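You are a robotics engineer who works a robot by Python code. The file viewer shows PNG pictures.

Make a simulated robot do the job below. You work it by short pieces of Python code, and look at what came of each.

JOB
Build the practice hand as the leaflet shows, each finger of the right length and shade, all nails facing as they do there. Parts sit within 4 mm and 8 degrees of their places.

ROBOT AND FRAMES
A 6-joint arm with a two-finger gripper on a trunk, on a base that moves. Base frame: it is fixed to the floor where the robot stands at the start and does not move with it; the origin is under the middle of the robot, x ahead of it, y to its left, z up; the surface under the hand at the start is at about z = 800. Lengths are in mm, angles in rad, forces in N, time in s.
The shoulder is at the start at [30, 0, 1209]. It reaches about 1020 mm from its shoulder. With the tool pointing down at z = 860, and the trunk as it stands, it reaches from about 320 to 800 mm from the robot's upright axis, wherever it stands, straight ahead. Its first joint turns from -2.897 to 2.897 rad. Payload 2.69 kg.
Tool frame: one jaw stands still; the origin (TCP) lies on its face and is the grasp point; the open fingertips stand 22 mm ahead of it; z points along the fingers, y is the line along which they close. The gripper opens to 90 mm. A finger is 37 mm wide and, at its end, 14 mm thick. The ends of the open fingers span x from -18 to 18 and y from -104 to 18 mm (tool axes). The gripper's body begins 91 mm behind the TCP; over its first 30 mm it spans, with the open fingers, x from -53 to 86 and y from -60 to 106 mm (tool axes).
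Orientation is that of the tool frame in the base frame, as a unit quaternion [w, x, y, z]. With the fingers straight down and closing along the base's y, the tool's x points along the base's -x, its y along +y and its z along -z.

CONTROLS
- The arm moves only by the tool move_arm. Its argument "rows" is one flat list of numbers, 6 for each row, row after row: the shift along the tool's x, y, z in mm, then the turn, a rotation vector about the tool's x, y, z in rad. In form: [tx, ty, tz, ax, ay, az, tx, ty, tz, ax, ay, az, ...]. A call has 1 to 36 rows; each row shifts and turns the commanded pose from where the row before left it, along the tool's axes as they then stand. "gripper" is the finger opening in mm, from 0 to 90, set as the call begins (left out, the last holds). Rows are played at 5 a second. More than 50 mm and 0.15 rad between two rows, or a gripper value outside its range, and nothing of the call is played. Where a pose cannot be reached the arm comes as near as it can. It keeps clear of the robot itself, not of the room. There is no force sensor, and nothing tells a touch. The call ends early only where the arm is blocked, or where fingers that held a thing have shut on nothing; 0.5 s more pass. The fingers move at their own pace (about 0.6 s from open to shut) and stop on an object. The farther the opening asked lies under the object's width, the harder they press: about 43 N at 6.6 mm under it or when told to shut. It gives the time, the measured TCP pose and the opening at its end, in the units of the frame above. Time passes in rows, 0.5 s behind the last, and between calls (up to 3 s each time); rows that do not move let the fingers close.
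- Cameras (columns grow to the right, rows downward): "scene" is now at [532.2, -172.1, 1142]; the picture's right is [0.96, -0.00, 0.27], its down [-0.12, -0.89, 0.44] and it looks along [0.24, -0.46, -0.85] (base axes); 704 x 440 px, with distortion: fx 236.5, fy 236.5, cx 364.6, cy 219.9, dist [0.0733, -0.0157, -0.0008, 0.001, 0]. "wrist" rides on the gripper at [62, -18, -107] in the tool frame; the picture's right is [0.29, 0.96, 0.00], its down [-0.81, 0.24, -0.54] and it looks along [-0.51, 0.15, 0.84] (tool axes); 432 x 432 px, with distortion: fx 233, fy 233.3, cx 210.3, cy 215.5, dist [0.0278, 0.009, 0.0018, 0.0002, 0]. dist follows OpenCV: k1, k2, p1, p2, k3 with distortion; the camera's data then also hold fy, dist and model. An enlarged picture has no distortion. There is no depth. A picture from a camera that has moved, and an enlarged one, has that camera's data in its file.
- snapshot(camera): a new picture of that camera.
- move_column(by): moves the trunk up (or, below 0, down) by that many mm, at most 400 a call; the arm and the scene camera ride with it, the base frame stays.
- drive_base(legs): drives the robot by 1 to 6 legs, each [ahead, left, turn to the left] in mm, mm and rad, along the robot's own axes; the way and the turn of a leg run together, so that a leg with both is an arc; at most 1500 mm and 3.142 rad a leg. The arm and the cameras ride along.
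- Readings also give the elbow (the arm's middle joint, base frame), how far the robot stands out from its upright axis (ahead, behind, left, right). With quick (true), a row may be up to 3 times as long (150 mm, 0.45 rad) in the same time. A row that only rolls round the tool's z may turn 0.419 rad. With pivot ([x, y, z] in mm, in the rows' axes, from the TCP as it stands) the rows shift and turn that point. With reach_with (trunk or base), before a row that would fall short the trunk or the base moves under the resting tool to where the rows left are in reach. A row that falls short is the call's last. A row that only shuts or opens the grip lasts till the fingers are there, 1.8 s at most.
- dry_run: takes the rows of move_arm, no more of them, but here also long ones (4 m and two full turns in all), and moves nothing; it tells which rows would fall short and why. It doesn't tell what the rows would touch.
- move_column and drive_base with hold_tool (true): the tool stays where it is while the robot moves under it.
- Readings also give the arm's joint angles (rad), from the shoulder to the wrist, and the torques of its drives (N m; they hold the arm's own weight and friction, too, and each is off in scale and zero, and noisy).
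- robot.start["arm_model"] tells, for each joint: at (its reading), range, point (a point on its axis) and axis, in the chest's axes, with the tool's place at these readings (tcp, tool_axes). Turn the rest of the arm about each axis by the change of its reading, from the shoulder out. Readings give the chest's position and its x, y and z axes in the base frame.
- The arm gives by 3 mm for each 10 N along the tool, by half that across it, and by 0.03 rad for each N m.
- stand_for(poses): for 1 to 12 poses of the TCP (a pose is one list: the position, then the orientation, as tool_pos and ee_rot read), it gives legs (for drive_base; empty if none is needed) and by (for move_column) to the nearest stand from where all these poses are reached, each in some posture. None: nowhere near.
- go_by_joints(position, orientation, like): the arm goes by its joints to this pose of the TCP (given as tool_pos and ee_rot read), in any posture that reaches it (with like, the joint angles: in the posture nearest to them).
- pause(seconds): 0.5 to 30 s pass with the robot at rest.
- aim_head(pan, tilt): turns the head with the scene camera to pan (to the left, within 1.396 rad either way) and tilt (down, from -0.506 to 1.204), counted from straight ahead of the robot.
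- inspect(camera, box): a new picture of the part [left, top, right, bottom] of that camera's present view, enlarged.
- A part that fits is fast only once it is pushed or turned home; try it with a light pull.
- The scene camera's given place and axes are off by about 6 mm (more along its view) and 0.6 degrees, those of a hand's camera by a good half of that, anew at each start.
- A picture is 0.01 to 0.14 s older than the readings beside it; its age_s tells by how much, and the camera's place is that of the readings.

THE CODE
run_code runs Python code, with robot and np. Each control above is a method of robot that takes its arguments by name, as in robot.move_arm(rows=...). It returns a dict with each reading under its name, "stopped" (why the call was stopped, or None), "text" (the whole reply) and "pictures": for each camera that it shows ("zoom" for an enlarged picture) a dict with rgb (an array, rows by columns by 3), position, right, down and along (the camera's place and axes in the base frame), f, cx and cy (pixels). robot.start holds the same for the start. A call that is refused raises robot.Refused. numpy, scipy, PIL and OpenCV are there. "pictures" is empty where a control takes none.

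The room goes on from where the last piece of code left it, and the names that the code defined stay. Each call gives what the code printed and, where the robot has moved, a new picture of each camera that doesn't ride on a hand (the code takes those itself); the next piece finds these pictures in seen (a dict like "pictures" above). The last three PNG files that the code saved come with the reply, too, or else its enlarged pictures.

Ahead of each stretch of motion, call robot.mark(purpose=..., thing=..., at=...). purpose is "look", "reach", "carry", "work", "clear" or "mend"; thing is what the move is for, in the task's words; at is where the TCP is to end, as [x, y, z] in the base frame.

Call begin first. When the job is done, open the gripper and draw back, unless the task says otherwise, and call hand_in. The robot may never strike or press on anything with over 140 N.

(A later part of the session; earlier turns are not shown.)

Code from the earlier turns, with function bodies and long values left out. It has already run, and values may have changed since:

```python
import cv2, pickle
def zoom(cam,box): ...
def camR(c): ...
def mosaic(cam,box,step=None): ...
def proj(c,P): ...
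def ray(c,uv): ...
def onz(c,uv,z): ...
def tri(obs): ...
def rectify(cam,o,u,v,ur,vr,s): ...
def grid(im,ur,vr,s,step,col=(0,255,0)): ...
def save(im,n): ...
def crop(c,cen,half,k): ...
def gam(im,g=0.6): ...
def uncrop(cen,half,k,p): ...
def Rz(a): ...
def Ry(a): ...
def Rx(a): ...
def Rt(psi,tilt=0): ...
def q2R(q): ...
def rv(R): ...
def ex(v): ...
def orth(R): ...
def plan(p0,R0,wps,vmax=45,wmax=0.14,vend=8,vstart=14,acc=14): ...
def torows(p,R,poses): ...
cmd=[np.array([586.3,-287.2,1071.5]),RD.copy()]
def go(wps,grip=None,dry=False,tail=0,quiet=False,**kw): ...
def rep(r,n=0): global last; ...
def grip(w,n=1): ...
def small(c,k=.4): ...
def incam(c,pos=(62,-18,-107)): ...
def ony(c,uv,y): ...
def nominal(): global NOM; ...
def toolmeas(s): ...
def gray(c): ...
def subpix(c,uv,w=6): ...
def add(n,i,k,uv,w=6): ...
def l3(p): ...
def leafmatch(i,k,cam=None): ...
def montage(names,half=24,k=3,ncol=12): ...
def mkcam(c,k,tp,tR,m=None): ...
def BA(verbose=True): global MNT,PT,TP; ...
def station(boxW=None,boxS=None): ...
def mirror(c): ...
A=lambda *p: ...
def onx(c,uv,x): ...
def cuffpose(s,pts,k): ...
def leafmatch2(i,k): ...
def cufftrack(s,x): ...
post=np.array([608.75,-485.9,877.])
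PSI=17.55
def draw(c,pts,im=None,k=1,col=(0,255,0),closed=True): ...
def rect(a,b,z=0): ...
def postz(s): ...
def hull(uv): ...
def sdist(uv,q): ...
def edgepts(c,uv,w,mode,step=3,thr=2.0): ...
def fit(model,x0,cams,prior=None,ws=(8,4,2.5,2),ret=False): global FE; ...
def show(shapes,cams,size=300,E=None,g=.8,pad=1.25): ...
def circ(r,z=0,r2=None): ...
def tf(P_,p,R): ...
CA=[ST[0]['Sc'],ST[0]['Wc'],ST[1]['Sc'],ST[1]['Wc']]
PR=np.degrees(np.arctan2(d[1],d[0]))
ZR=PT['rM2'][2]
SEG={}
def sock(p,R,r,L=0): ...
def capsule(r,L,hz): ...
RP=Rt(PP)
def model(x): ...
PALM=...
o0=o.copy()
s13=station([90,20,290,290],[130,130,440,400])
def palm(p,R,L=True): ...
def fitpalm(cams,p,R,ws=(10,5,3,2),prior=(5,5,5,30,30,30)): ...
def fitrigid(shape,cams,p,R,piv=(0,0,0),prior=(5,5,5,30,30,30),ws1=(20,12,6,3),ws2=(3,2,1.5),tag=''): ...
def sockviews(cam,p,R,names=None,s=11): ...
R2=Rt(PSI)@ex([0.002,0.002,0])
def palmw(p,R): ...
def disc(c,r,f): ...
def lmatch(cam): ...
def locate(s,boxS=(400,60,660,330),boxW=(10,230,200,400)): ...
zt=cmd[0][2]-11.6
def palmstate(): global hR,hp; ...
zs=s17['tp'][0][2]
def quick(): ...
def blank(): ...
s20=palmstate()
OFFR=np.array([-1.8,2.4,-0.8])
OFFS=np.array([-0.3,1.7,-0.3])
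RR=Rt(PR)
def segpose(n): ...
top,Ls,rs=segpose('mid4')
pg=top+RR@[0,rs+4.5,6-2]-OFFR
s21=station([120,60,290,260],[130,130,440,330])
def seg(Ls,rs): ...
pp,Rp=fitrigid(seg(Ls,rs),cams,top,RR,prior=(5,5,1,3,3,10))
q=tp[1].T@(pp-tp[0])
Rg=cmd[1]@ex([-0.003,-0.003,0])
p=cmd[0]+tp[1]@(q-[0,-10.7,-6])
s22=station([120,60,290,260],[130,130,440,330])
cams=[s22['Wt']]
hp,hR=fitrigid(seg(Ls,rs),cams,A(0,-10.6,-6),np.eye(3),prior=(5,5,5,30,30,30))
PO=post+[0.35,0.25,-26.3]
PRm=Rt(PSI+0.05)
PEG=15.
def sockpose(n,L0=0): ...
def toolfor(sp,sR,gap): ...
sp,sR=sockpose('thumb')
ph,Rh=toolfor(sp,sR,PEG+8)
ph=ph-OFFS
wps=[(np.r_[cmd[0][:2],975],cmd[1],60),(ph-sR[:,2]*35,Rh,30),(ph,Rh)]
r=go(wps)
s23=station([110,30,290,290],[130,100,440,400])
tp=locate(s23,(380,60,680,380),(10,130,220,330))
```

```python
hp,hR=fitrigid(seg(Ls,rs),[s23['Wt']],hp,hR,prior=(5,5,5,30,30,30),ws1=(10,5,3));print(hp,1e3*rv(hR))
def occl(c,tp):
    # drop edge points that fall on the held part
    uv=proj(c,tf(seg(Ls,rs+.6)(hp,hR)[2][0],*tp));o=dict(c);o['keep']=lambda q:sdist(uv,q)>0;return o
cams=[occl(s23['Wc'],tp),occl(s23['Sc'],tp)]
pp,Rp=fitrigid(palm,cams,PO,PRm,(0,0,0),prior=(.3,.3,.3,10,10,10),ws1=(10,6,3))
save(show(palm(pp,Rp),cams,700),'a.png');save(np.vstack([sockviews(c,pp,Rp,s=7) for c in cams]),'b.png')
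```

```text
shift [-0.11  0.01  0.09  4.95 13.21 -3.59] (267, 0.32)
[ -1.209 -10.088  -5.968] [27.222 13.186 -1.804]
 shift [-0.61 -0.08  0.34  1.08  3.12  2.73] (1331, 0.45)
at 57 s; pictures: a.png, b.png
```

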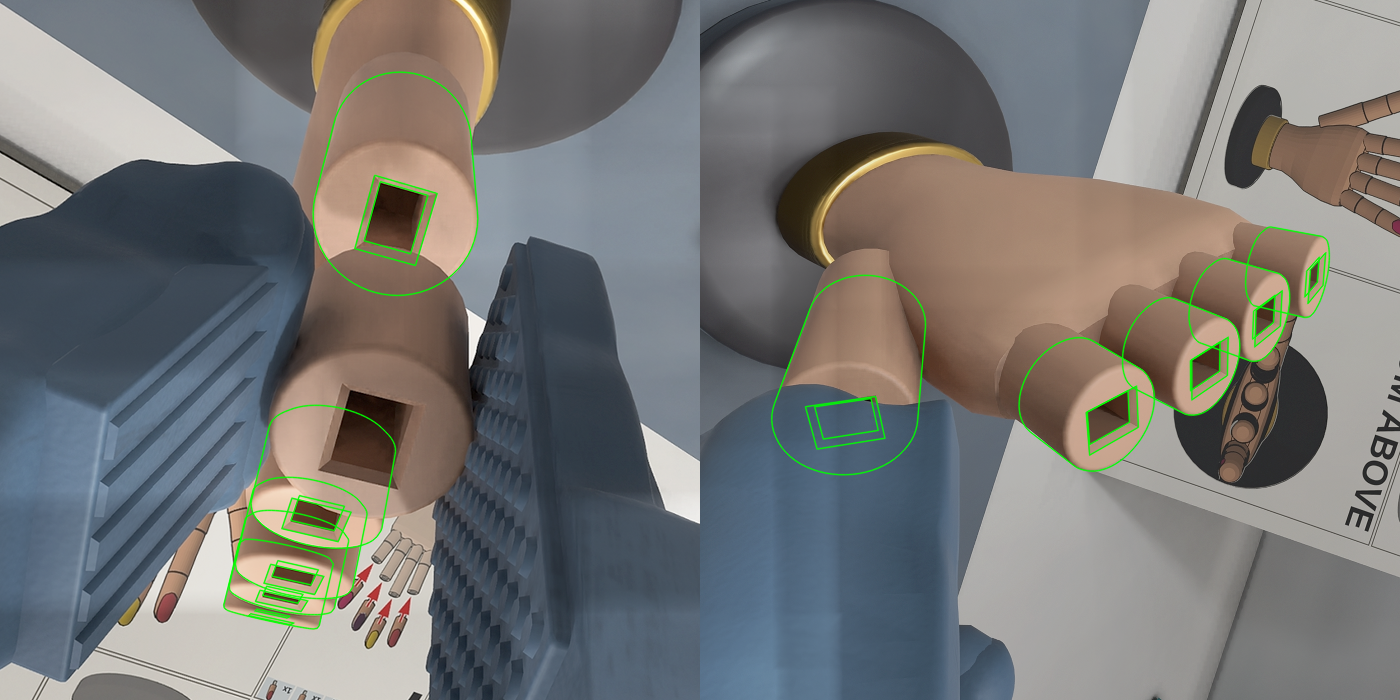

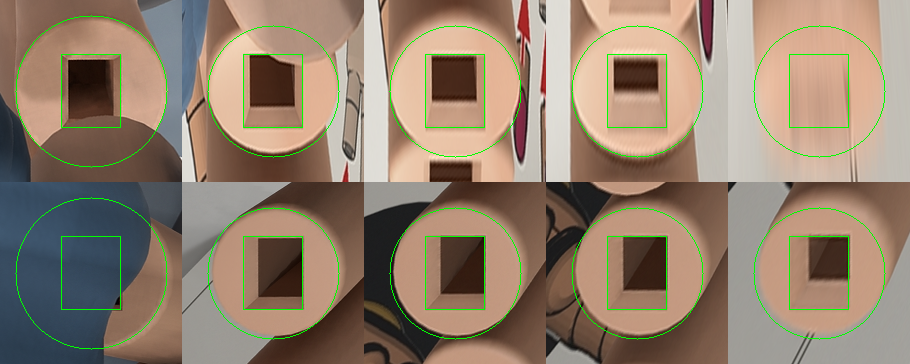

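```python
def rel(c,p,R):
    o=dict(c);o['position']=R.T@(c['position']-p)
    for k in('right','down','along'):o[k]=R.T@c[k]
    return o
p13,R13=fitrigid(palm,[s13['Wc'],s13['Sc']],o0,RP,(0,0,-100))
cs_=[rel(c,o0,RP) for c in CA]+[rel(s13['Wc'],p13,R13)]+[rel(s20[k],A(0.17,-9.522,105.018),ex(A(-2.374,-1.599,1.327)*1e-3)) for k in('Wt','St')]+[rel(c,pp,Rp) for c in cams]
def cone(p,R,r,r2,L): return sock(p,R,r)+[(tf(np.vstack([circ(r-.8),circ(r-.23,.23),circ(r,.8),circ(r2,L)]),p,R),'sil')]
x,e=fit(lambda x:cone(x[:3],Ry(-x[3]),x[4],x[5],x[6]),[61.2,0,-75,34,11,8.7,48],cs_,ws=(6,4,3,2));print(x,e)
save(np.vstack([show(cone(x[:3],Ry(-x[3]),x[4],x[5],x[6]),cs_[j:j+4],260) for j in(0,5)]),'a.png');xt=x
def held(Ls,rs):
    def f(p,R):
        s=sock(p,R,rs,Ls)
        return s[:2]+[(s[2][0],'any',None,lambda c,q:np.array([abs(onz_t(c,u,p[2]+8)[1]-p[1])<0.8*rs or onz_t(c,u,p[2])[0]<p[0]+1 for u in q]))]
    return f
def onz_t(c,u,z): return onz(c,u,z)
ims=[]
for s in(s22,s23):
    a,b=fitrigid(held(Ls,rs),[s['Wt']],hp,hR,prior=(5,5,5,50,50,50),ws1=None,ws2=(4,3,2,1.5));print(a,1e3*rv(b),a+b@[0,0,Ls+PEG]);ims.append(show(held(Ls,rs)(a,b),[s['Wt']],500))
save(np.hstack(ims),'b.png')
```

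```text
shift [ 0.09  0.88 -1.22 -2.26 -0.7  -1.66] (1623, 0.55)
[ 61.171   0.01  -75.008  36.001  10.954  10.901  47.632] (1794, 0.41)
 shift [  0.06  -0.01   0.02  -5.35 -12.32   3.28] (326, 0.3)
[ -1.152 -10.094  -5.949] [21.884  0.825  1.347] [ -1.117 -10.996  35.233]
 shift [-0.23  0.02  0.42 -5.43 -4.07 -2.38] (312, 0.35)
[ -1.443 -10.066  -5.545] [21.775  9.153 -4.203] [ -1.068 -10.964  35.635]
at 57 s; pictures: a.png, b.png
```

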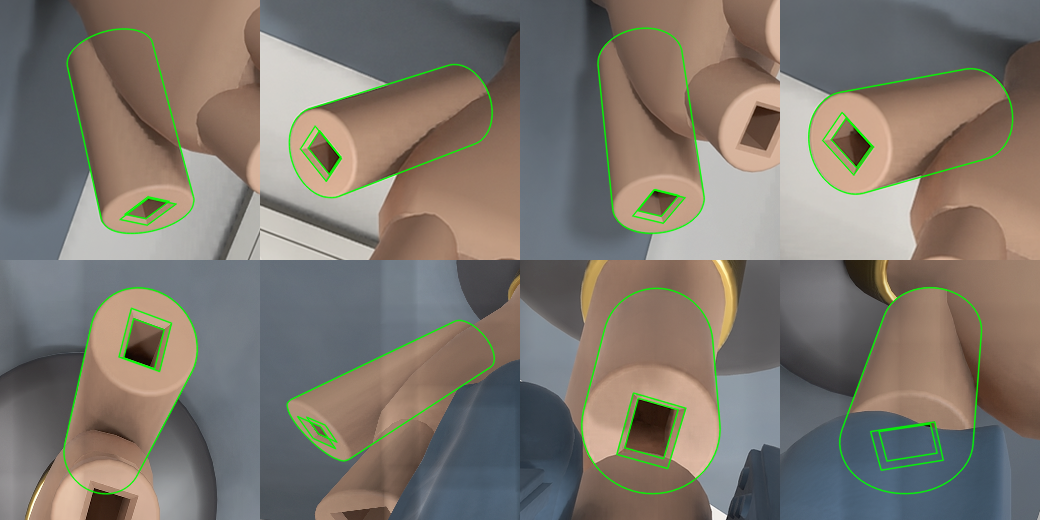

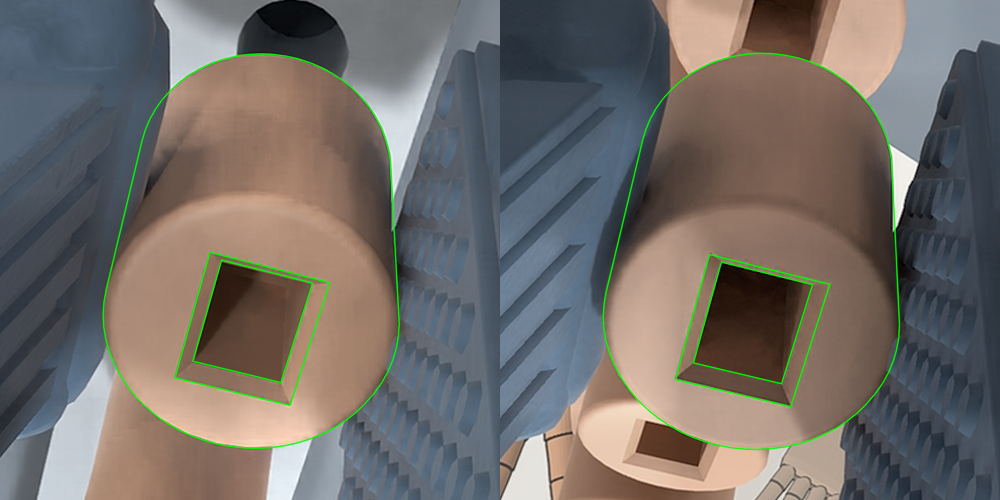

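```python
PALM['thumb']=(61.17,-75.0,36.0,10.95)
hp,hR=A(-1.152,-10.094,-5.949),ex(A(21.9,0.8,1.3)*1e-3)
_tm=toolmeas
def toolmeas(s):
    p,R=_tm(s);return p+7.5*(R[:,2]+[0,0,1]),R
PO,PRm=pp,Rp
sp,sR=sockpose('thumb')
sp,sR=fitrigid(lambda p,R:sock(p,R,10.95,40),cams,sp,sR,prior=(.3,.3,.3,.5,.5,2),ws1=None)
def err(tp):
    e=sR.T@(tp[0]+tp[1]@(hp+hR@[0,0,Ls+PEG])-sp);a=rv(sR.T@tp[1]@hR);print('peg tip in socket frame',e.round(2),'mrad',(1e3*a).round(1));return e,a
e,a=err(tp)
def aim(e,depth): return cmd[0]+sR@(A(0,0,depth)-e)
r=go([(aim(e,-2),cmd[1])],vmax=5,vstart=5,vend=4)
LB=((380,60,680,380),(10,130,220,330))
def quick():
    s=dict(r=last,W=last['cam'],S=robot.snapshot(camera='scene')['pictures']['scene']);return locate(s,*LB)
tp=quick();e,a=err(tp);print(r['joint torques'])
def peek(n='a.png'): save(zoom('wrist',[140,100,250,210])['rgb'],n)
peek()
```

```text
shift [-0.11 -0.06  0.18  0.06 -0.08 -0.11] (214, 0.37)
peg tip in socket frame [-4.87  0.25 -6.71] mrad [ 0.4 -3.  -2.7]
rows 2 t 58.0 stopped None pos [521.3, -504.0, 954.3] w 19.2 | tcp-cmd(tool) [-0.3  0.8 -0.6] rot mrad [ 1.  1. -1.] | cam in cmd [  61.4  -16.5 -107.3] [ 2.3 -0.1  1.8]
locate [115, 53] [ 0.14  0.22  0.39 -1.3   0.8  -0.44] med 0.12 | true-cmd [4.35 3.15 2.63] [-3.2  1.6 -1.1]
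peg tip in socket frame [-0.64 -0.68 -1.89] mrad [-0.2 -3.2 -2.5]
[0.2, -32.64, 0.22, -5.95, 0.65, 0.48, 0.03]
at 58 s; pictures: scene, a.png
```

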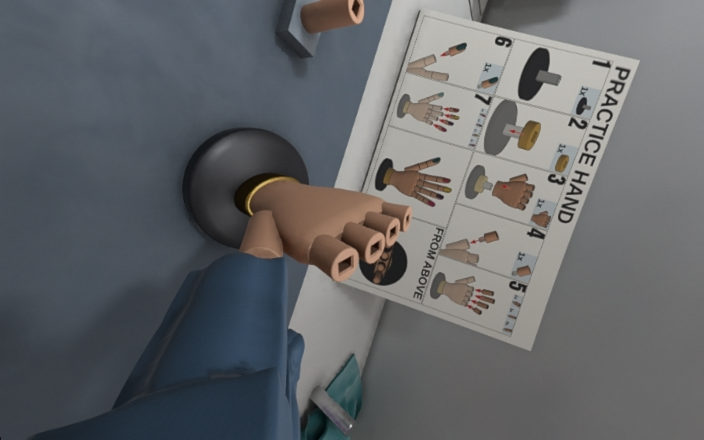

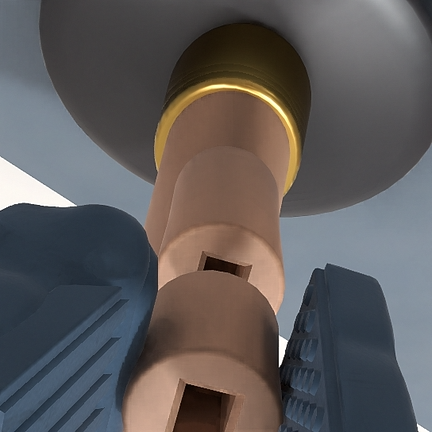

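```python
r=go([(aim(e,-0.5),cmd[1],.5),(aim(e,7),cmd[1])],vmax=4,vstart=2,vend=4,acc=2);print(r['joint torques'])
tp=quick();e,a=err(tp)
if e[2]>5.3:
    r=go([(cmd[0]+sR[:,2]*(PEG+1-e[2]),cmd[1])],vmax=5,vstart=5,vend=4);print(r['joint torques'])
    tp=quick();e,a=err(tp)
peek()
```

```text
rows 3 t 58.9 stopped None pos [525.9, -500.5, 947.0] w 19.2 | tcp-cmd(tool) [-1.1  2.1 -0.3] rot mrad [-1.  1. -0.] | cam in cmd [  61.7  -18.  -107.1] [ 1.4  1.4 -0.3]
[0.23, -32.53, -0.02, -6.16, 0.56, 0.35, 0.14]
locate [115, 50] [-0.56  0.34 -0.01 -1.11  0.55 -1.03] med 0.11 | true-cmd [3.61 3.41 1.95] [-2.4  2.  -0.5]
peg tip in socket frame [0.91 0.5  7.2 ] mrad [-1.2 -3.  -2.4]
rows 2 t 59.7 stopped None pos [530.4, -500.5, 940.6] w 19.2 | tcp-cmd(tool) [-0.8  0.8 -1.4] rot mrad [ 0.  1. -3.] | cam in cmd [  61.5  -17.9 -108.1] [ 3.6 -0.5  0.8]
[-0.38, -30.43, -0.77, -5.44, 0.57, 0.38, -0.07]
locate [117, 42] [-0.3   0.51 -0.2  -0.91 -0.13 -1.14] med 0.12 | true-cmd [3.62 2.81 2.57] [-3.6 -0.2 -1.1]
peg tip in socket frame [ 0.61 -0.13 15.37] mrad [ 0.6 -4.8 -3. ]
at 60 s; pictures: scene, a.png
```

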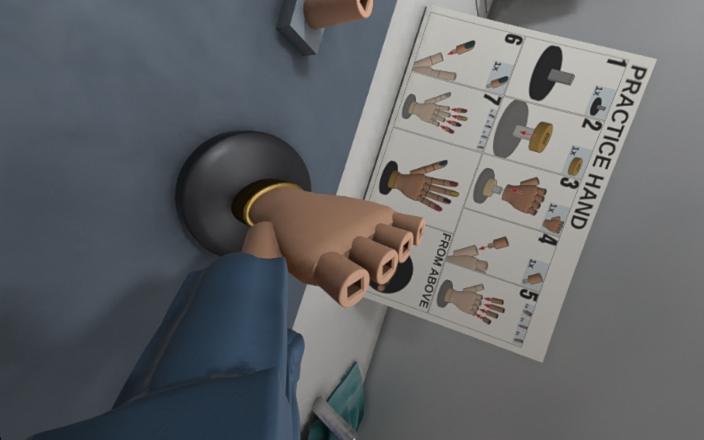

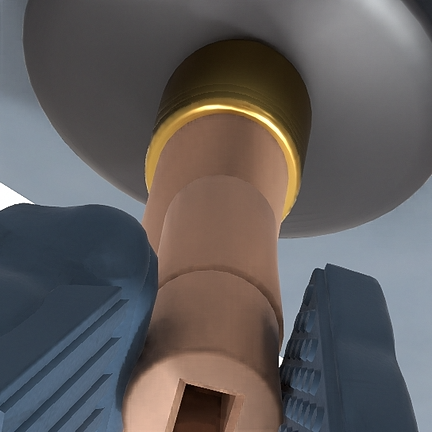

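```python
c0=cmd[0].copy()
robot.mark(purpose='work',thing='press the thumb segment home',at=c0.tolist())
r=go([(c0+sR[:,2]*5,cmd[1])],vmax=3,vstart=3,vend=3);print(r['joint torques'])
tp=quick();e,a=err(tp)
robot.mark(purpose='work',thing='light pull on the thumb segment',at=c0.tolist())
r=go([(c0-sR[:,2]*1.9,cmd[1])],vmax=5,vstart=5,vend=2,acc=3);print(r['joint torques'])
tp=quick();e,a=err(tp)
peek()
```

```text
rows 2 t 60.4 stopped None pos [530.8, -500.7, 940.5] w 19.2 | tcp-cmd(tool) [-1.   0.6 -6.2] rot mrad [ 2. -3. -2.] | cam in cmd [  63.8  -16.6 -113. ] [ 5.8 -4.3 -1.5]
[-4.11, -23.84, -0.32, -4.2, 0.45, 0.02, 0.09]
locate [117, 44] [ 0.4   0.27  0.09 -1.57  0.28 -1.56] med 0.11 | true-cmd [1.23 1.77 6.5 ] [-4.9 -4.  -2.4]
peg tip in socket frame [ 0.3  -0.51 15.64] mrad [ 3.2 -8.  -3.3]
rows 2 t 61.1 stopped None pos [530.6, -500.1, 940.8] w 19.2 | tcp-cmd(tool) [-1.2  1.   0.5] rot mrad [ 2. -1.  1.] | cam in cmd [  61.3  -15.9 -105.5] [ 2.1  0.9 -2.6]
[-0.08, -32.34, -0.54, -6.06, 0.55, 0.5, 0.02]
locate [112, 42] [-0.09  0.07 -0.02 -0.61  0.91 -1.01] med 0.11 | true-cmd [5.04 3.72 1.26] [-3.   1.2 -1. ]
peg tip in socket frame [ 0.11  0.34 15.5 ] mrad [-0.3 -3.6 -2.5]
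at 61 s; pictures: scene, a.png
```

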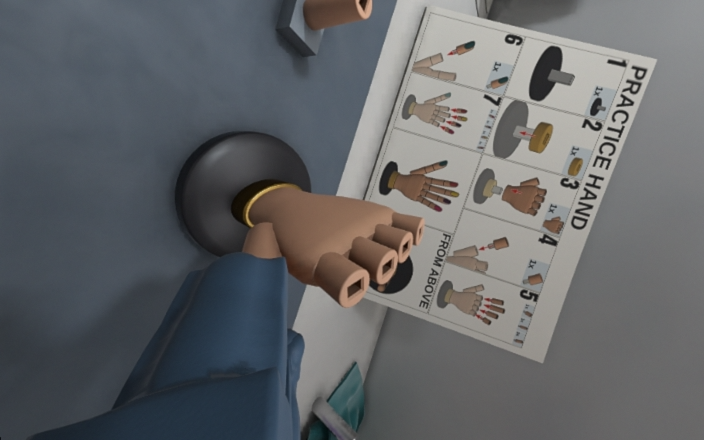

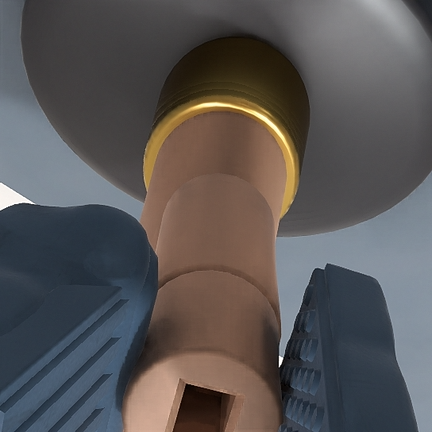

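```python
OFFR=np.array([-1.9,2.3,0.])
def leave_to(pg,Rg,thing,nxt,back=60,w=32,zc=955):
    Rn=cmd[1].copy();p=cmd[0]+Rn@[0,2.5,-4]
    robot.mark(purpose='clear',thing=thing,at=(p-Rn[:,2]*back).tolist())
    grip(w)
    robot.mark(purpose='reach',thing=nxt,at=pg.tolist())
    return go([(p,Rn,2),(p-Rn[:,2]*back,Rn,22),(np.r_[pg[:2],zc],Rg,45),(pg,Rg)],vstart=5,vend=6)
def reachseg(n,thing,nxt,**kw):
    global top,Ls,rs,zt,q,tp,Rp_,sp_
    top,Ls,rs=segpose(n);zt=-6.5 if Ls<30 else -9
    leave_to(top+RR@[0,rs+4.3,-zt-3]-OFFR,RR,thing,nxt,**kw)
    s=station([120,60,290,260]);tp=s['tp'];cams=[s['Wc']]
    pp,Rp_=fitrigid(seg(Ls,rs),cams,top,RR,prior=(5,5,1,3,3,30));q=tp[1].T@(pp-tp[0]);print(q,1e3*rv(tp[1].T@Rp_))
    save(show(seg(Ls,rs)(pp,Rp_),cams,400,pad=2.2),'a.png')
reachseg('mid2','thumb segment','little finger segment')
```

```text
rows 0 t 62.0 stopped None pos [530.2, -500.3, 940.4] w 32.2 | tcp-cmd(tool) [-0.6  1.   0.5] rot mrad [-1.  3. -0.] | cam in cmd [  62.   -16.3 -105.5] [ 0.9  2.  -1.8]
rows 16 t 65.5 stopped None pos [650.1, -219.2, 855.6] w 32.2 | tcp-cmd(tool) [-1.8 -1.2  0.1] rot mrad [ 1. -2. -1.] | cam in cmd [  60.2  -18.3 -107.3] [ 0.7 -5.3 -1.8]
meas-cmd (base) [0.89 2.07 0.21] [ 2.9 -1.4  1.6]
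 shift [  1.45  -0.2    0.13  -0.73  -3.12 -13.58] (362, 0.27)
[  0.266 -11.836  -3.409] [ -1.511   0.044 -11.984]
at 66 s; pictures: scene, a.png
```

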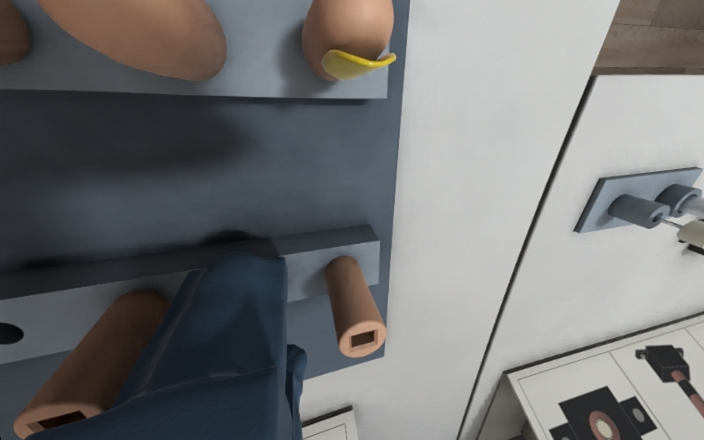

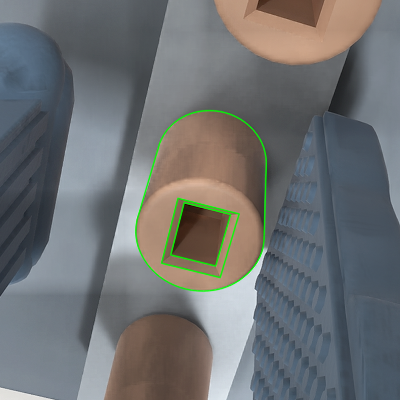

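```python
def grasp(thing):
    global hp,hR
    p=cmd[0]+tp[1]@(q-[0,-(rs+0.2),zt])
    robot.mark(purpose='reach',thing=thing,at=p.tolist())
    go([(p,cmd[1])],grip=2*rs+4.5)
    r=grip(2*rs-8);print(r['joint torques'])
    assert r['width']>2*rs-3.5
def inhand(s,init=False):
    global hp,hR
    if init: hp,hR=fitrigid(seg(Ls,rs),[s['Wt']],A(0,-rs,zt),np.eye(3),prior=(5,5,1,50,50,30),ws2=(4,3))
    hp,hR=fitrigid(held(Ls,rs),[s['Wt']],hp,hR,prior=(5,5,.5,50,50,50),ws1=None,ws2=(6,4,3,2,1.5));print('in hand',hp,1e3*rv(hR),'tip',hp+hR@[0,0,Ls+PEG])
def carry(n,L0,thing,over=28):
    global sp,sR
    sp,sR=sockpose(n,L0)
    ph,Rh=toolfor(sp,sR,PEG+7);ph=ph-OFFS-7.5*(Rh[:,2]+[0,0,1])
    robot.mark(purpose='carry',thing=thing,at=(ph+sR[:,2]*22).tolist())
    up=ph-sR[:,2]*over
    r=go([(np.r_[cmd[0][:2],up[2]],cmd[1],min(80,up[2]-cmd[0][2]-50)),(up,Rh,over*.85),(ph,Rh)],vstart=7);print(r['joint torques'])
LB=((400,60,660,330),(10,230,200,400))
def hover(rsock,Lsock):
    global sp,sR,tp,e,a,sH
    sH=s=station([110,30,290,290],[100,100,440,400]);tp=locate(s,*LB)
    inhand(s)
    cams=[occl(s['Wc'],tp),occl(s['Sc'],tp)]
    sp,sR=fitrigid(lambda p,R:sock(p,R,rsock,Lsock),cams,sp,sR,prior=(2,2,.03,.5,.5,5),ws1=None,ws2=(5,4,3,2,1.5))
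    e,a=err(tp)
    save(np.hstack([show(held(Ls,rs)(hp,hR),[s['Wt']],330),sockview(cams[0],sp,sR,rsock),show(sock(sp,sR,rsock,Lsock),cams,330,pad=1.6)]),'a.png')
def sockview(cam,ps,Rs,r,s=15):
    im=rectify(cam,ps,Rs[:,1],Rs[:,0],(-11,11),(-11,11),s)[:330,:330].copy()
    cv2.rectangle(im,(round((11-4.22)*s),round((11-5.24)*s)),(round((11+4.22)*s),round((11+5.24)*s)),(0,255,0),1);cv2.circle(im,(11*s,11*s),int(r*s),(0,255,0),1);return im
grasp('little finger segment')
inhand(station([120,60,290,260]),True)
carry('little',0,'little finger segment')
hover(9.5,14)
```

```text
rows 1 t 66.2 stopped None pos [651.8, -220.3, 852.5] w 22.0 | tcp-cmd(tool) [-1.4 -0.3  0.2] rot mrad [-2. -4. -1.] | cam in cmd [  61.   -19.8 -105.7] [-0.2 -7.1  0.6]
rows 0 t 66.8 stopped None pos [652.1, -219.9, 852.3] w 16.6 | tcp-cmd(tool) [-1.8 -0.5  0.4] rot mrad [-2. -1. -1.] | cam in cmd [  60.2  -19.4 -106.5] [-1.  -2.  -0.4]
[1.0, -31.66, -0.52, -5.67, 0.08, 0.09, -0.01]
meas-cmd (base) [ 0.76  1.97 -0.23] [1.3 1.1 1.1]
 shift [ -0.76   0.17  -0.33  23.99   0.28 -11.25] (352, 0.36)
 shift [ 0.08 -0.01 -0.12 -0.64 -1.29 -1.04] (333, 0.29)
in hand [-0.681 -8.69  -6.958] [ 23.339  -0.998 -12.301] tip [-0.728 -9.653 34.287]
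rows 16 t 70.4 stopped None pos [649.1, -465.2, 998.8] w 16.6 | tcp-cmd(tool) [-1.8  0.3  0.8] rot mrad [ 3.  4. -0.] | cam in cmd [  59.6  -17.1 -106.4] [5.1 0.8 1.5]
[0.05, -37.53, -0.17, -8.85, 0.0, 0.04, 0.03]
meas-cmd (base) [ 0.06  1.02 -0.85] [-4.3  1.7  0.5]
locate [33, 27] [-0.42  0.21  0.67 -0.06  1.09 -0.55] med 0.14 | true-cmd [-0.36  1.22 -0.18] [-4.3  2.8 -0.1]
 shift [-0.06  0.01  0.13 -1.04  0.85  0.22] (292, 0.25)
in hand [-0.742 -8.68  -6.83 ] [ 22.3    -0.142 -12.067] tip [-0.753 -9.6   34.416]
 shift [ 0.4   0.    0.02 -0.03 -0.02  3.16] (211, 0.42)
peg tip in socket frame [-0.75 -0.54 -7.02] mrad [ 2.2  4.8 -2.2]
at 70 s; pictures: scene, a.png
```

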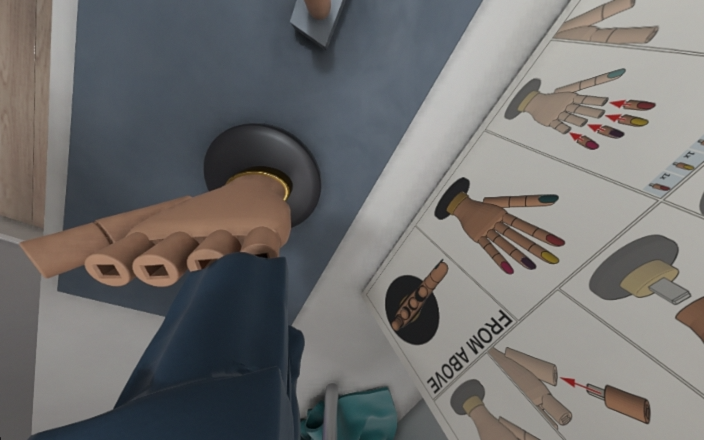

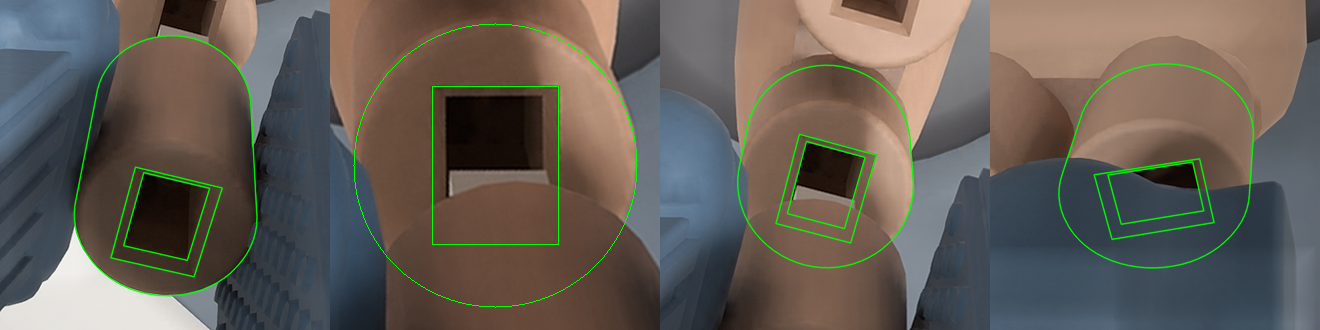

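```python
def insert(thing,press=5):
    global tp,e,a,c_home
    e0=e.copy();c_home=aim(e0,PEG)
    r=go([(aim(e0,-2.5),cmd[1],1),(aim(e0,6.5),cmd[1])],vmax=5,vstart=4,vend=4,acc=2);print(r['joint torques'])
    tp=quick();e,a=err(tp)
    if e[2]>5:
        robot.mark(purpose='work',thing='press the %s home'%thing,at=c_home.tolist())
        r=go([(c_home+sR[:,2]*press,cmd[1])],vmax=5,vstart=5,vend=4);print(r['joint torques'])
        tp=quick();e,a=err(tp)
    peek()
e[1]=-0.3
insert('little finger segment',7)
```

```text
rows 4 t 71.6 stopped None pos [645.7, -466.8, 986.8] w 16.6 | tcp-cmd(tool) [-1.2 -0.5 -0.2] rot mrad [ 3.  2. -0.] | cam in cmd [  62.5  -18.1 -107.7] [2.7 1.8 1.6]
[0.18, -36.96, -0.26, -8.36, -0.16, 0.17, 0.02]
locate [24, 17] [-0.28  0.39 -0.23 -0.27 -0.05  0.21] med 0.13 | true-cmd [-1.21  0.27  0.07] [-3.5  1.3  0.6]
peg tip in socket frame [ 1.06 -0.89  6.47] mrad [ 2.   3.2 -2.9]
rows 4 t 72.5 stopped None pos [642.8, -466.1, 977.4] w 16.6 | tcp-cmd(tool) [-0.5  1.2 -6. ] rot mrad [ 7. -2.  0.] | cam in cmd [  61.8  -16.1 -113.8] [ 8.9 -4.7  1.3]
[1.62, -25.57, -0.32, -3.42, -0.38, 0.3, 0.0]
locate [25, 21] [-0.07  0.02  0.41 -0.02  0.5  -0.11] med 0.14 | true-cmd [0.07 1.51 6.82] [-6.9 -4.4  1.2]
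peg tip in socket frame [ 0.66 -0.27 14.99] mrad [ 7.  -1.3 -2.6]
at 73 s; pictures: scene, a.png
```

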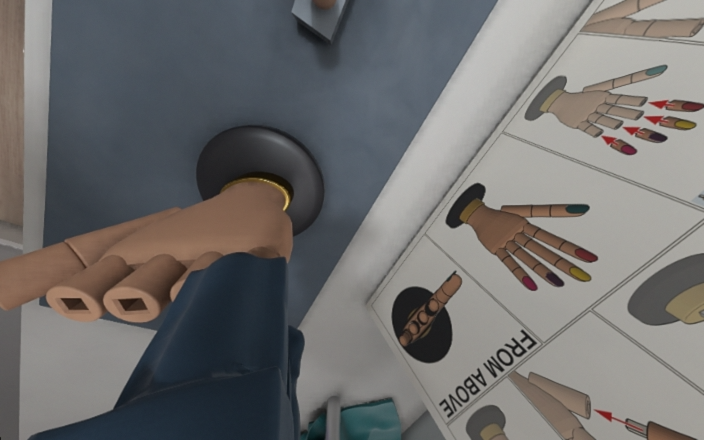

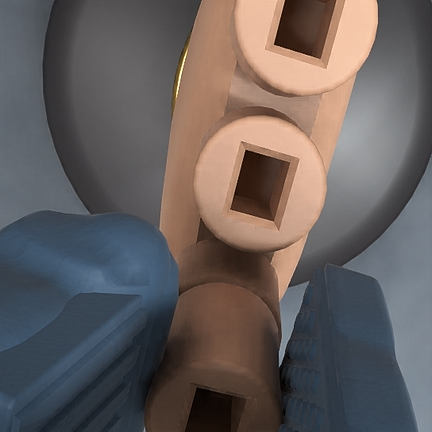

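```python
z0=zoom('wrist',[140,100,250,210])['rgb']
robot.mark(purpose='work',thing='light pull on the little finger segment',at=c_home.tolist())
r=go([(c_home-sR[:,2]*2.2,cmd[1])],vmax=5,vstart=5,vend=2,acc=3);print(r['joint torques'])
tp=quick();e,a=err(tp)
save(np.hstack([z0,zoom('wrist',[140,100,250,210])['rgb']]),'a.png')
```

```text
rows 3 t 73.4 stopped None pos [642.2, -466.0, 979.6] w 16.6 | tcp-cmd(tool) [0.5 1.3 1.2] rot mrad [2. 4. 2.] | cam in cmd [  62.   -17.  -105.9] [4.3 2.4 0.3]
[-0.46, -36.73, -0.73, -8.0, -0.21, 0.34, 0.07]
locate [25, 19] [ 0.13  0.13 -0.06  0.79 -0.04 -0.18] med 0.16 | true-cmd [-1.97  1.02 -1.14] [-3.   2.2 -0. ]
peg tip in socket frame [ 1.34  0.08 14.06] mrad [ 1.2  3.8 -2.5]
at 73 s; pictures: scene, a.png
```

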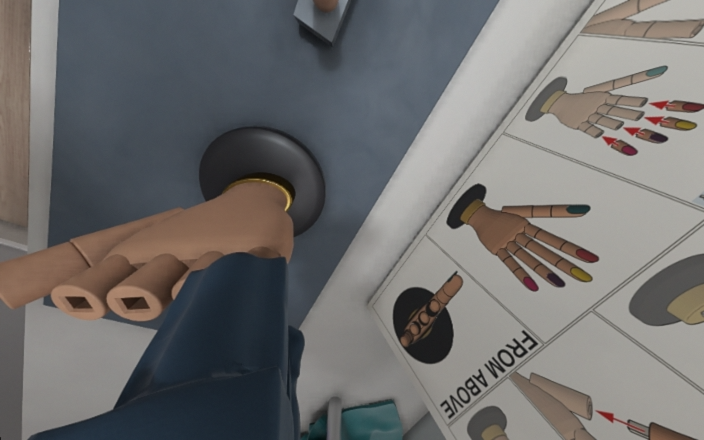

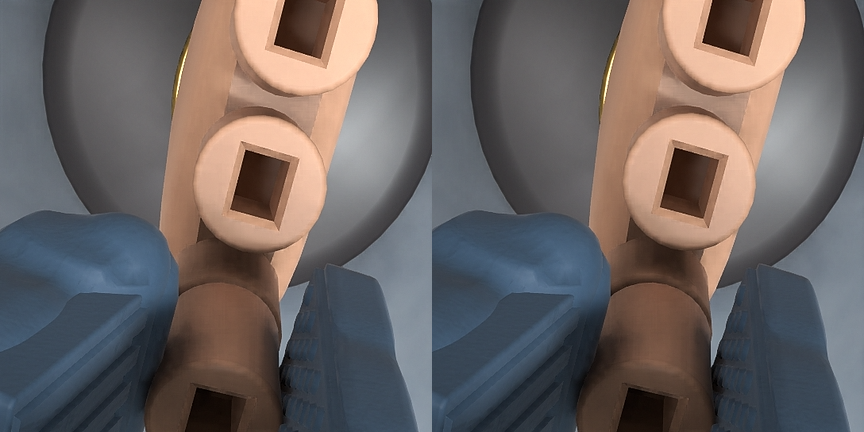

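```python
robot.mark(purpose='work',thing='seat the little finger segment',at=c_home.tolist())
r=go([(c_home+sR[:,2]*1.5,cmd[1])])
OFFR=np.array([-1.0,2.0,0.])
reachseg('mid3','little finger segment','ring finger segment',back=50)
```

```text
rows 1 t 73.9 stopped None pos [642.8, -465.1, 977.8] w 16.6 | tcp-cmd(tool) [-0.7  2.  -0.9] rot mrad [3. 2. 2.] | cam in cmd [  63.1  -16.5 -107.6] [4.3 0.7 1.3]
rows 0 t 74.8 stopped None pos [642.5, -466.2, 976.8] w 32.4 | tcp-cmd(tool) [-0.3  1.   0.2] rot mrad [2. 4. 2.] | cam in cmd [  61.6  -17.2 -106.3] [2.7 2.2 1.4]
rows 15 t 78.3 stopped None pos [638.2, -259.5, 866.9] w 32.4 | tcp-cmd(tool) [0.2 0.8 0.2] rot mrad [ 3.  3. -4.] | cam in cmd [  62.   -16.9 -106.3] [ 2.   1.8 -0.7]
meas-cmd (base) [-1.07  0.5  -0.69] [-2.8 -1.7  2.3]
 shift [-0.14 -0.43  0.57 -1.4  -1.85 -3.2 ] (364, 0.24)
[ -0.979 -12.864  -7.23 ] [-3.702 -4.17  -0.903]
at 78 s; pictures: scene, a.png
```

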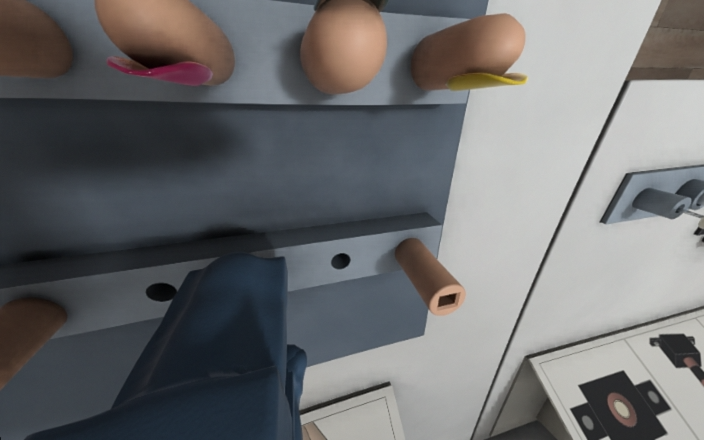

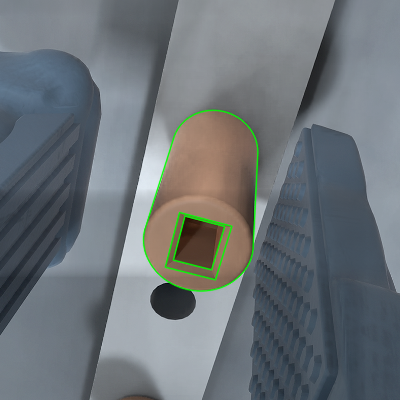

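```python
grasp('ring finger segment')
inhand(station([120,60,290,260]),True)
OFFS=np.array([-0.5,1.2,-0.2])
carry('ring',0,'ring finger segment')
hover(9.5,14)
```

```text
rows 1 t 79.0 stopped None pos [642.9, -259.6, 864.8] w 22.5 | tcp-cmd(tool) [ 0.3 -0.   0.6] rot mrad [ 0.  0. -4.] | cam in cmd [  61.4  -18.2 -104.4] [ 0.9  0.9 -2.2]
rows 0 t 79.7 stopped None pos [642.7, -258.9, 866.3] w 16.5 | tcp-cmd(tool) [-0.4  0.3 -0.9] rot mrad [-3.  0. -4.] | cam in cmd [  61.5  -18.3 -106.4] [-1.2 -0.1 -0.1]
[-0.55, -31.94, -0.7, -5.24, 0.12, -0.01, 0.04]
meas-cmd (base) [-0.47  0.77  0.  ] [-0.2  1.8  2. ]
 shift [-0.04  0.18  0.51 21.82 -2.65 -5.7 ] (339, 0.34)
 shift [ 0.05 -0.   -0.07 -0.14 -0.89 -0.78] (309, 0.27)
in hand [ 0.018 -8.676 -8.561] [21.679 -3.532 -6.492] tip [-0.18  -9.871 46.568]
rows 16 t 83.2 stopped None pos [621.1, -472.6, 1014.7] w 16.5 | tcp-cmd(tool) [-0.8  1.2  0.1] rot mrad [ 5. -1. -2.] | cam in cmd [  61.3  -15.8 -106.9] [ 3.9  1.  -0. ]
[-0.6, -34.35, -0.15, -9.1, 0.02, 0.16, 0.03]
meas-cmd (base) [-0.44  2.03 -0.22] [-4.8 -0.3  1.8]
locate [48, 32] [-0.72 -0.12  0.01 -0.27  1.44  0.72] med 0.13 | true-cmd [-1.16  1.91 -0.21] [-5.   1.2  2.6]
 shift [-0.06  0.01  0.12 -0.8   1.11  1.9 ] (283, 0.35)
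in hand [-0.043 -8.67  -8.444] [20.883 -2.438 -4.579] tip [-0.18  -9.821 46.686]
 shift [ 0.12 -0.51  0.01 -0.01 -0.   -0.05] (256, 0.29)
peg tip in socket frame [ 0.04  1.08 -6.9 ] mrad [ 3.8  3.8 -0.4]
at 83 s; pictures: scene, a.png
```

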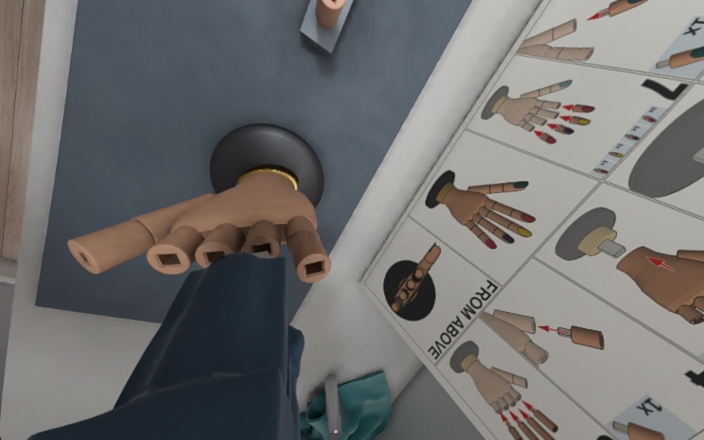

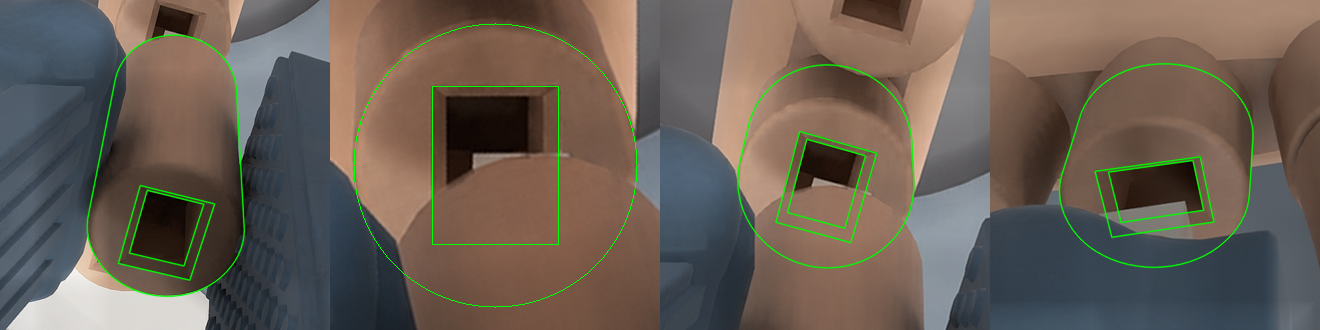

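```python
insert('ring finger segment',4)
```

```text
rows 4 t 84.5 stopped None pos [620.2, -473.5, 999.2] w 16.5 | tcp-cmd(tool) [-0.5  1.6  2.3] rot mrad [ 5. -1. -2.] | cam in cmd [  63.   -16.3 -105.8] [ 6.7  0.8 -2.5]
[0.03, -34.86, -0.57, -7.92, 0.03, 0.09, -0.02]
locate [46, 33] [-0.49 -0.21  0.38  0.58  1.53  0.09] med 0.15 | true-cmd [-1.8   1.4  -1.18] [-4.9  0.8  3. ]
peg tip in socket frame [ 0.69 -0.29  7.51] mrad [ 3.9  3.3 -0.8]
rows 3 t 85.5 stopped None pos [619.4, -473.9, 992.9] w 16.5 | tcp-cmd(tool) [ 0.1  1.6 -3.9] rot mrad [ 8. -2. -6.] | cam in cmd [  62.7  -17.2 -111.4] [ 5.8 -2.3 -1.7]
[1.66, -27.43, -0.6, -5.56, -0.07, -0.47, -0.04]
locate [38, 33] [-0.    0.26  0.01 -0.84  1.38 -1.12] med 0.17 | true-cmd [-0.52  1.49  4.09] [-6.6 -1.8  2.9]
peg tip in socket frame [-0.36 -0.71 14.66] mrad [ 6.2  1.4 -0.5]
at 85 s; pictures: scene, a.png
```

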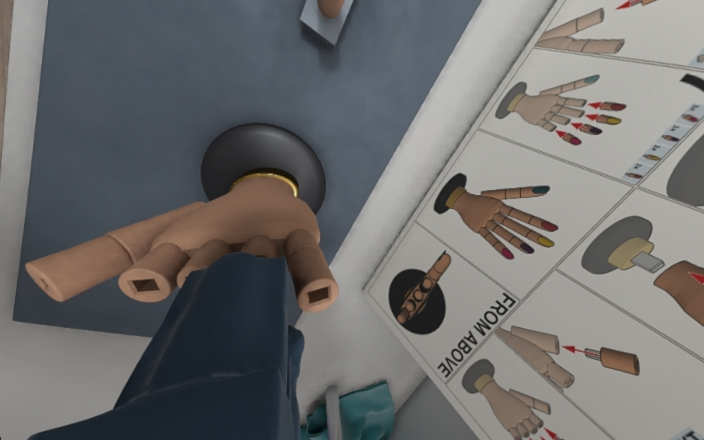

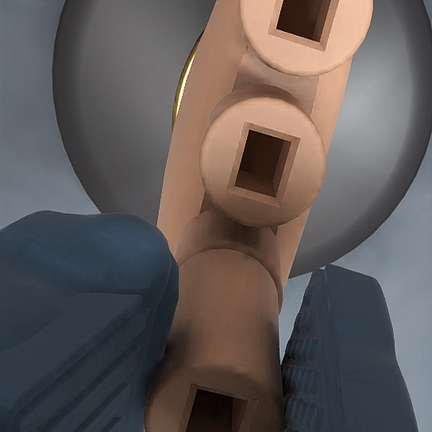

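```python
def leave_to(pg,Rg,thing,nxt,back=60,w=32,zc=955):
    Rn=cmd[1].copy();p=c_home+Rn@[0,2.5,-4]
    robot.mark(purpose='clear',thing=thing,at=(p-Rn[:,2]*back).tolist())
    go([(c_home,Rn)],grip=w)
    robot.mark(purpose='reach',thing=nxt,at=pg.tolist())
    return go([(p,Rn,2),(p-Rn[:,2]*back,Rn,22),(np.r_[pg[:2],zc],Rg,45),(pg,Rg)],vstart=5,vend=6)
reachseg('mid5','ring finger segment','middle finger segment',back=55,zc=975)
```

```text
rows 1 t 86.3 stopped None pos [618.1, -474.6, 993.1] w 32.5 | tcp-cmd(tool) [ 1.5  1.2 -0. ] rot mrad [-3.  0. -2.] | cam in cmd [  62.1  -18.2 -105.5] [-1.6 -1.1 -3.3]
rows 15 t 89.7 stopped None pos [620.4, -334.8, 879.1] w 32.5 | tcp-cmd(tool) [-2.3  1.8 -0. ] rot mrad [ 4. -5. -1.] | cam in cmd [  62.1  -16.2 -106.2] [ 3.3 -7.1 -0.6]
meas-cmd (base) [-1.56  2.24 -0.29] [ 4.6 -4.   1.1]
 shift [ 0.06 -0.41  0.69 -0.07 -2.38 -2.23] (385, 0.25)
[  0.478 -13.923  -6.942] [-2.963  3.005 -1.087]
at 90 s; pictures: scene, a.png
```

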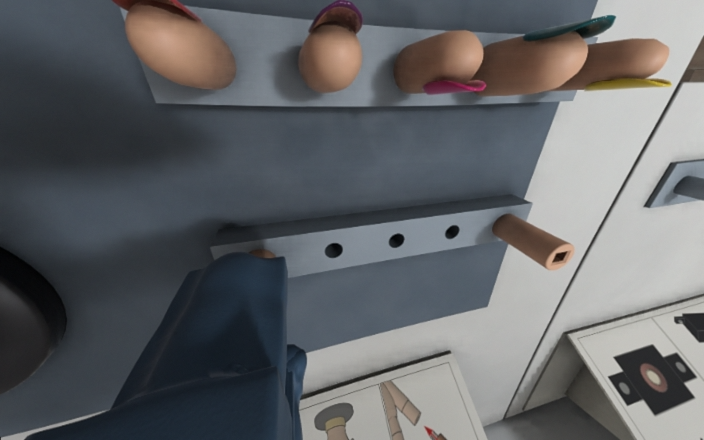

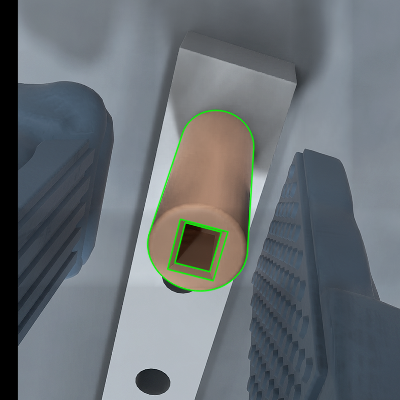

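```python
grasp('middle finger segment')
inhand(station([120,60,290,260]),True)
OFFS=np.array([-1.0,1.5,-0.3])
carry('middle',0,'middle finger segment')
hover(9.5,14)
```

```text
rows 1 t 90.7 stopped None pos [625.9, -337.0, 875.8] w 22.7 | tcp-cmd(tool) [-1.8  0.9  1.2] rot mrad [-2. -1. -1.] | cam in cmd [  61.3  -16.6 -105.2] [ 0.7 -2.3 -1.5]
rows 0 t 91.5 stopped None pos [625.5, -335.5, 878.1] w 16.0 | tcp-cmd(tool) [-3.2  1.6 -1.1] rot mrad [-2. -4. -1.] | cam in cmd [  59.7  -17.4 -106.6] [-0.3 -3.3 -1.5]
[-0.05, -32.23, -0.06, -6.48, 0.14, -0.13, 0.01]
meas-cmd (base) [-0.76  3.19  0.26] [3.2 0.5 1.5]
 shift [-0.2   0.22  0.41 31.5   8.01 -6.09] (337, 0.37)
 shift [ 0.06 -0.   -0.07 -0.28 -0.7   0.27] (305, 0.32)
in hand [-0.143 -8.629 -8.669] [31.22   7.306 -5.826] tip [  0.341 -10.725  58.378]
rows 15 t 94.9 stopped None pos [592.9, -482.4, 1028.9] w 16.0 | tcp-cmd(tool) [1.3 0.7 0. ] rot mrad [1. 1. 0.] | cam in cmd [  64.   -17.7 -106.9] [ 2.7  1.2 -0.3]
[-0.03, -32.8, -0.49, -8.28, 0.11, -0.02, 0.0]
meas-cmd (base) [-1.17  0.68 -0.48] [-2.2  1.   0.3]
locate [67, 45] [ 0.67  0.06 -0.32  0.71  1.61 -0.23] med 0.14 | true-cmd [-0.5   0.75 -0.81] [-1.5  2.6  0.1]
 shift [ 0.03 -0.02  0.01 -5.9   0.2   2.89] (308, 0.37)
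in hand [-0.116 -8.653 -8.657] [25.328  7.475 -2.914] tip [  0.383 -10.352  58.401]
 shift [ 0.13 -0.21  0.01  0.04 -0.03  0.59] (267, 0.42)
peg tip in socket frame [ 0.3  -0.52 -6.47] mrad [-5.3  3.2  2.2]
at 95 s; pictures: scene, a.png
```

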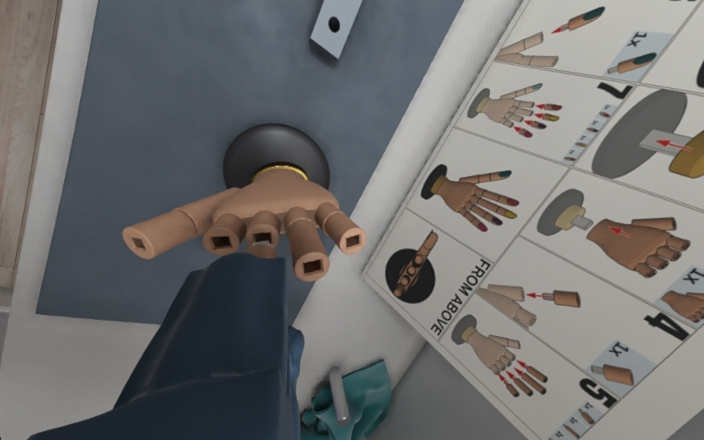

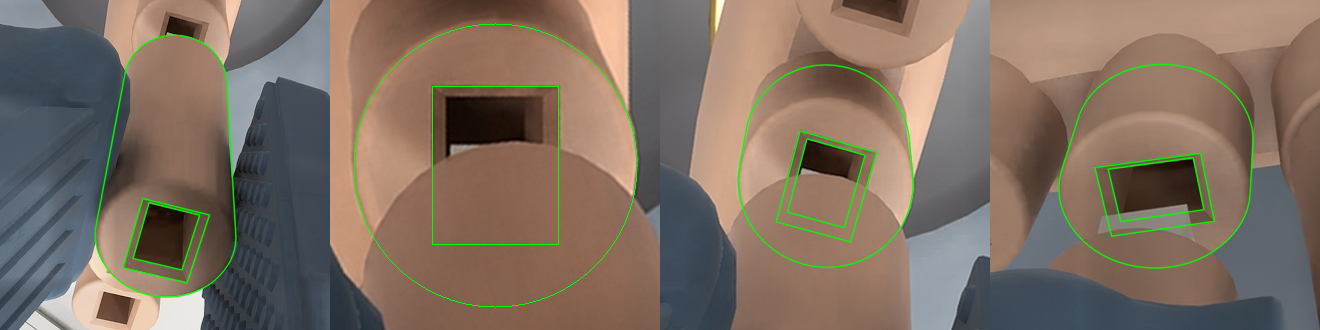

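```python
e[1]=-0.3
insert('middle finger segment',4);peek('b.png')
if e[2]>14:
    reachseg('mid1','middle finger segment','index finger segment',back=55,zc=975)
```

```text
rows 3 t 95.7 stopped None pos [594.7, -481.5, 1015.3] w 16.0 | tcp-cmd(tool) [0.  0.7 0.7] rot mrad [-1.  2. -2.] | cam in cmd [  61.9  -17.6 -106.5] [ 2.  -0.9 -0.6]
[-0.85, -34.25, -0.3, -7.83, 0.1, -0.03, 0.1]
locate [64, 42] [-0.69 -0.02  0.29 -0.43  0.87 -0.35] med 0.14 | true-cmd [-0.88  1.35 -0.24] [-1.6  2.   1.1]
peg tip in socket frame [0.13 0.45 5.93] mrad [-5.   2.7  1.2]
rows 3 t 96.5 stopped None pos [594.6, -482.4, 1006.7] w 16.0 | tcp-cmd(tool) [ 0.6  0.  -3.2] rot mrad [ 3.  1. -0.] | cam in cmd [  62.8  -17.9 -110.7] [3.1 1.5 1.5]
[0.36, -28.07, -0.4, -7.0, 0.25, -0.33, -0.03]
locate [57, 41] [-0.03  0.29  0.25  0.08  0.29  1.08] med 0.14 | true-cmd [-0.56  0.72  3.65] [-3.4  0.8  1.1]
peg tip in socket frame [-0.13 -0.38 14.53] mrad [-2.9  2.   1.1]
rows 1 t 97.3 stopped None pos [594.6, -481.4, 1007.2] w 32.3 | tcp-cmd(tool) [0.3 0.9 0.3] rot mrad [ 3.  1. -0.] | cam in cmd [  62.5  -18.5 -106.3] [ 3.6  0.7 -0.2]
rows 15 t 100.7 stopped None pos [658.2, -178.8, 865.5] w 32.3 | tcp-cmd(tool) [-3.  -1.3  1.7] rot mrad [-2. -4. -2.] | cam in cmd [  60.6  -18.  -105. ] [-1.  -4.2 -0.2]
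meas-cmd (base) [ 0.67  2.76 -1.77] [3.6 0.6 1.5]
 shift [ 0.23 -0.11  0.31 -1.63 -3.69 -1.98] (382, 0.28)
[  1.151 -11.925  -8.102] [-0.247 -0.359 -0.448]
at 101 s; pictures: scene, b.png, a.png
```

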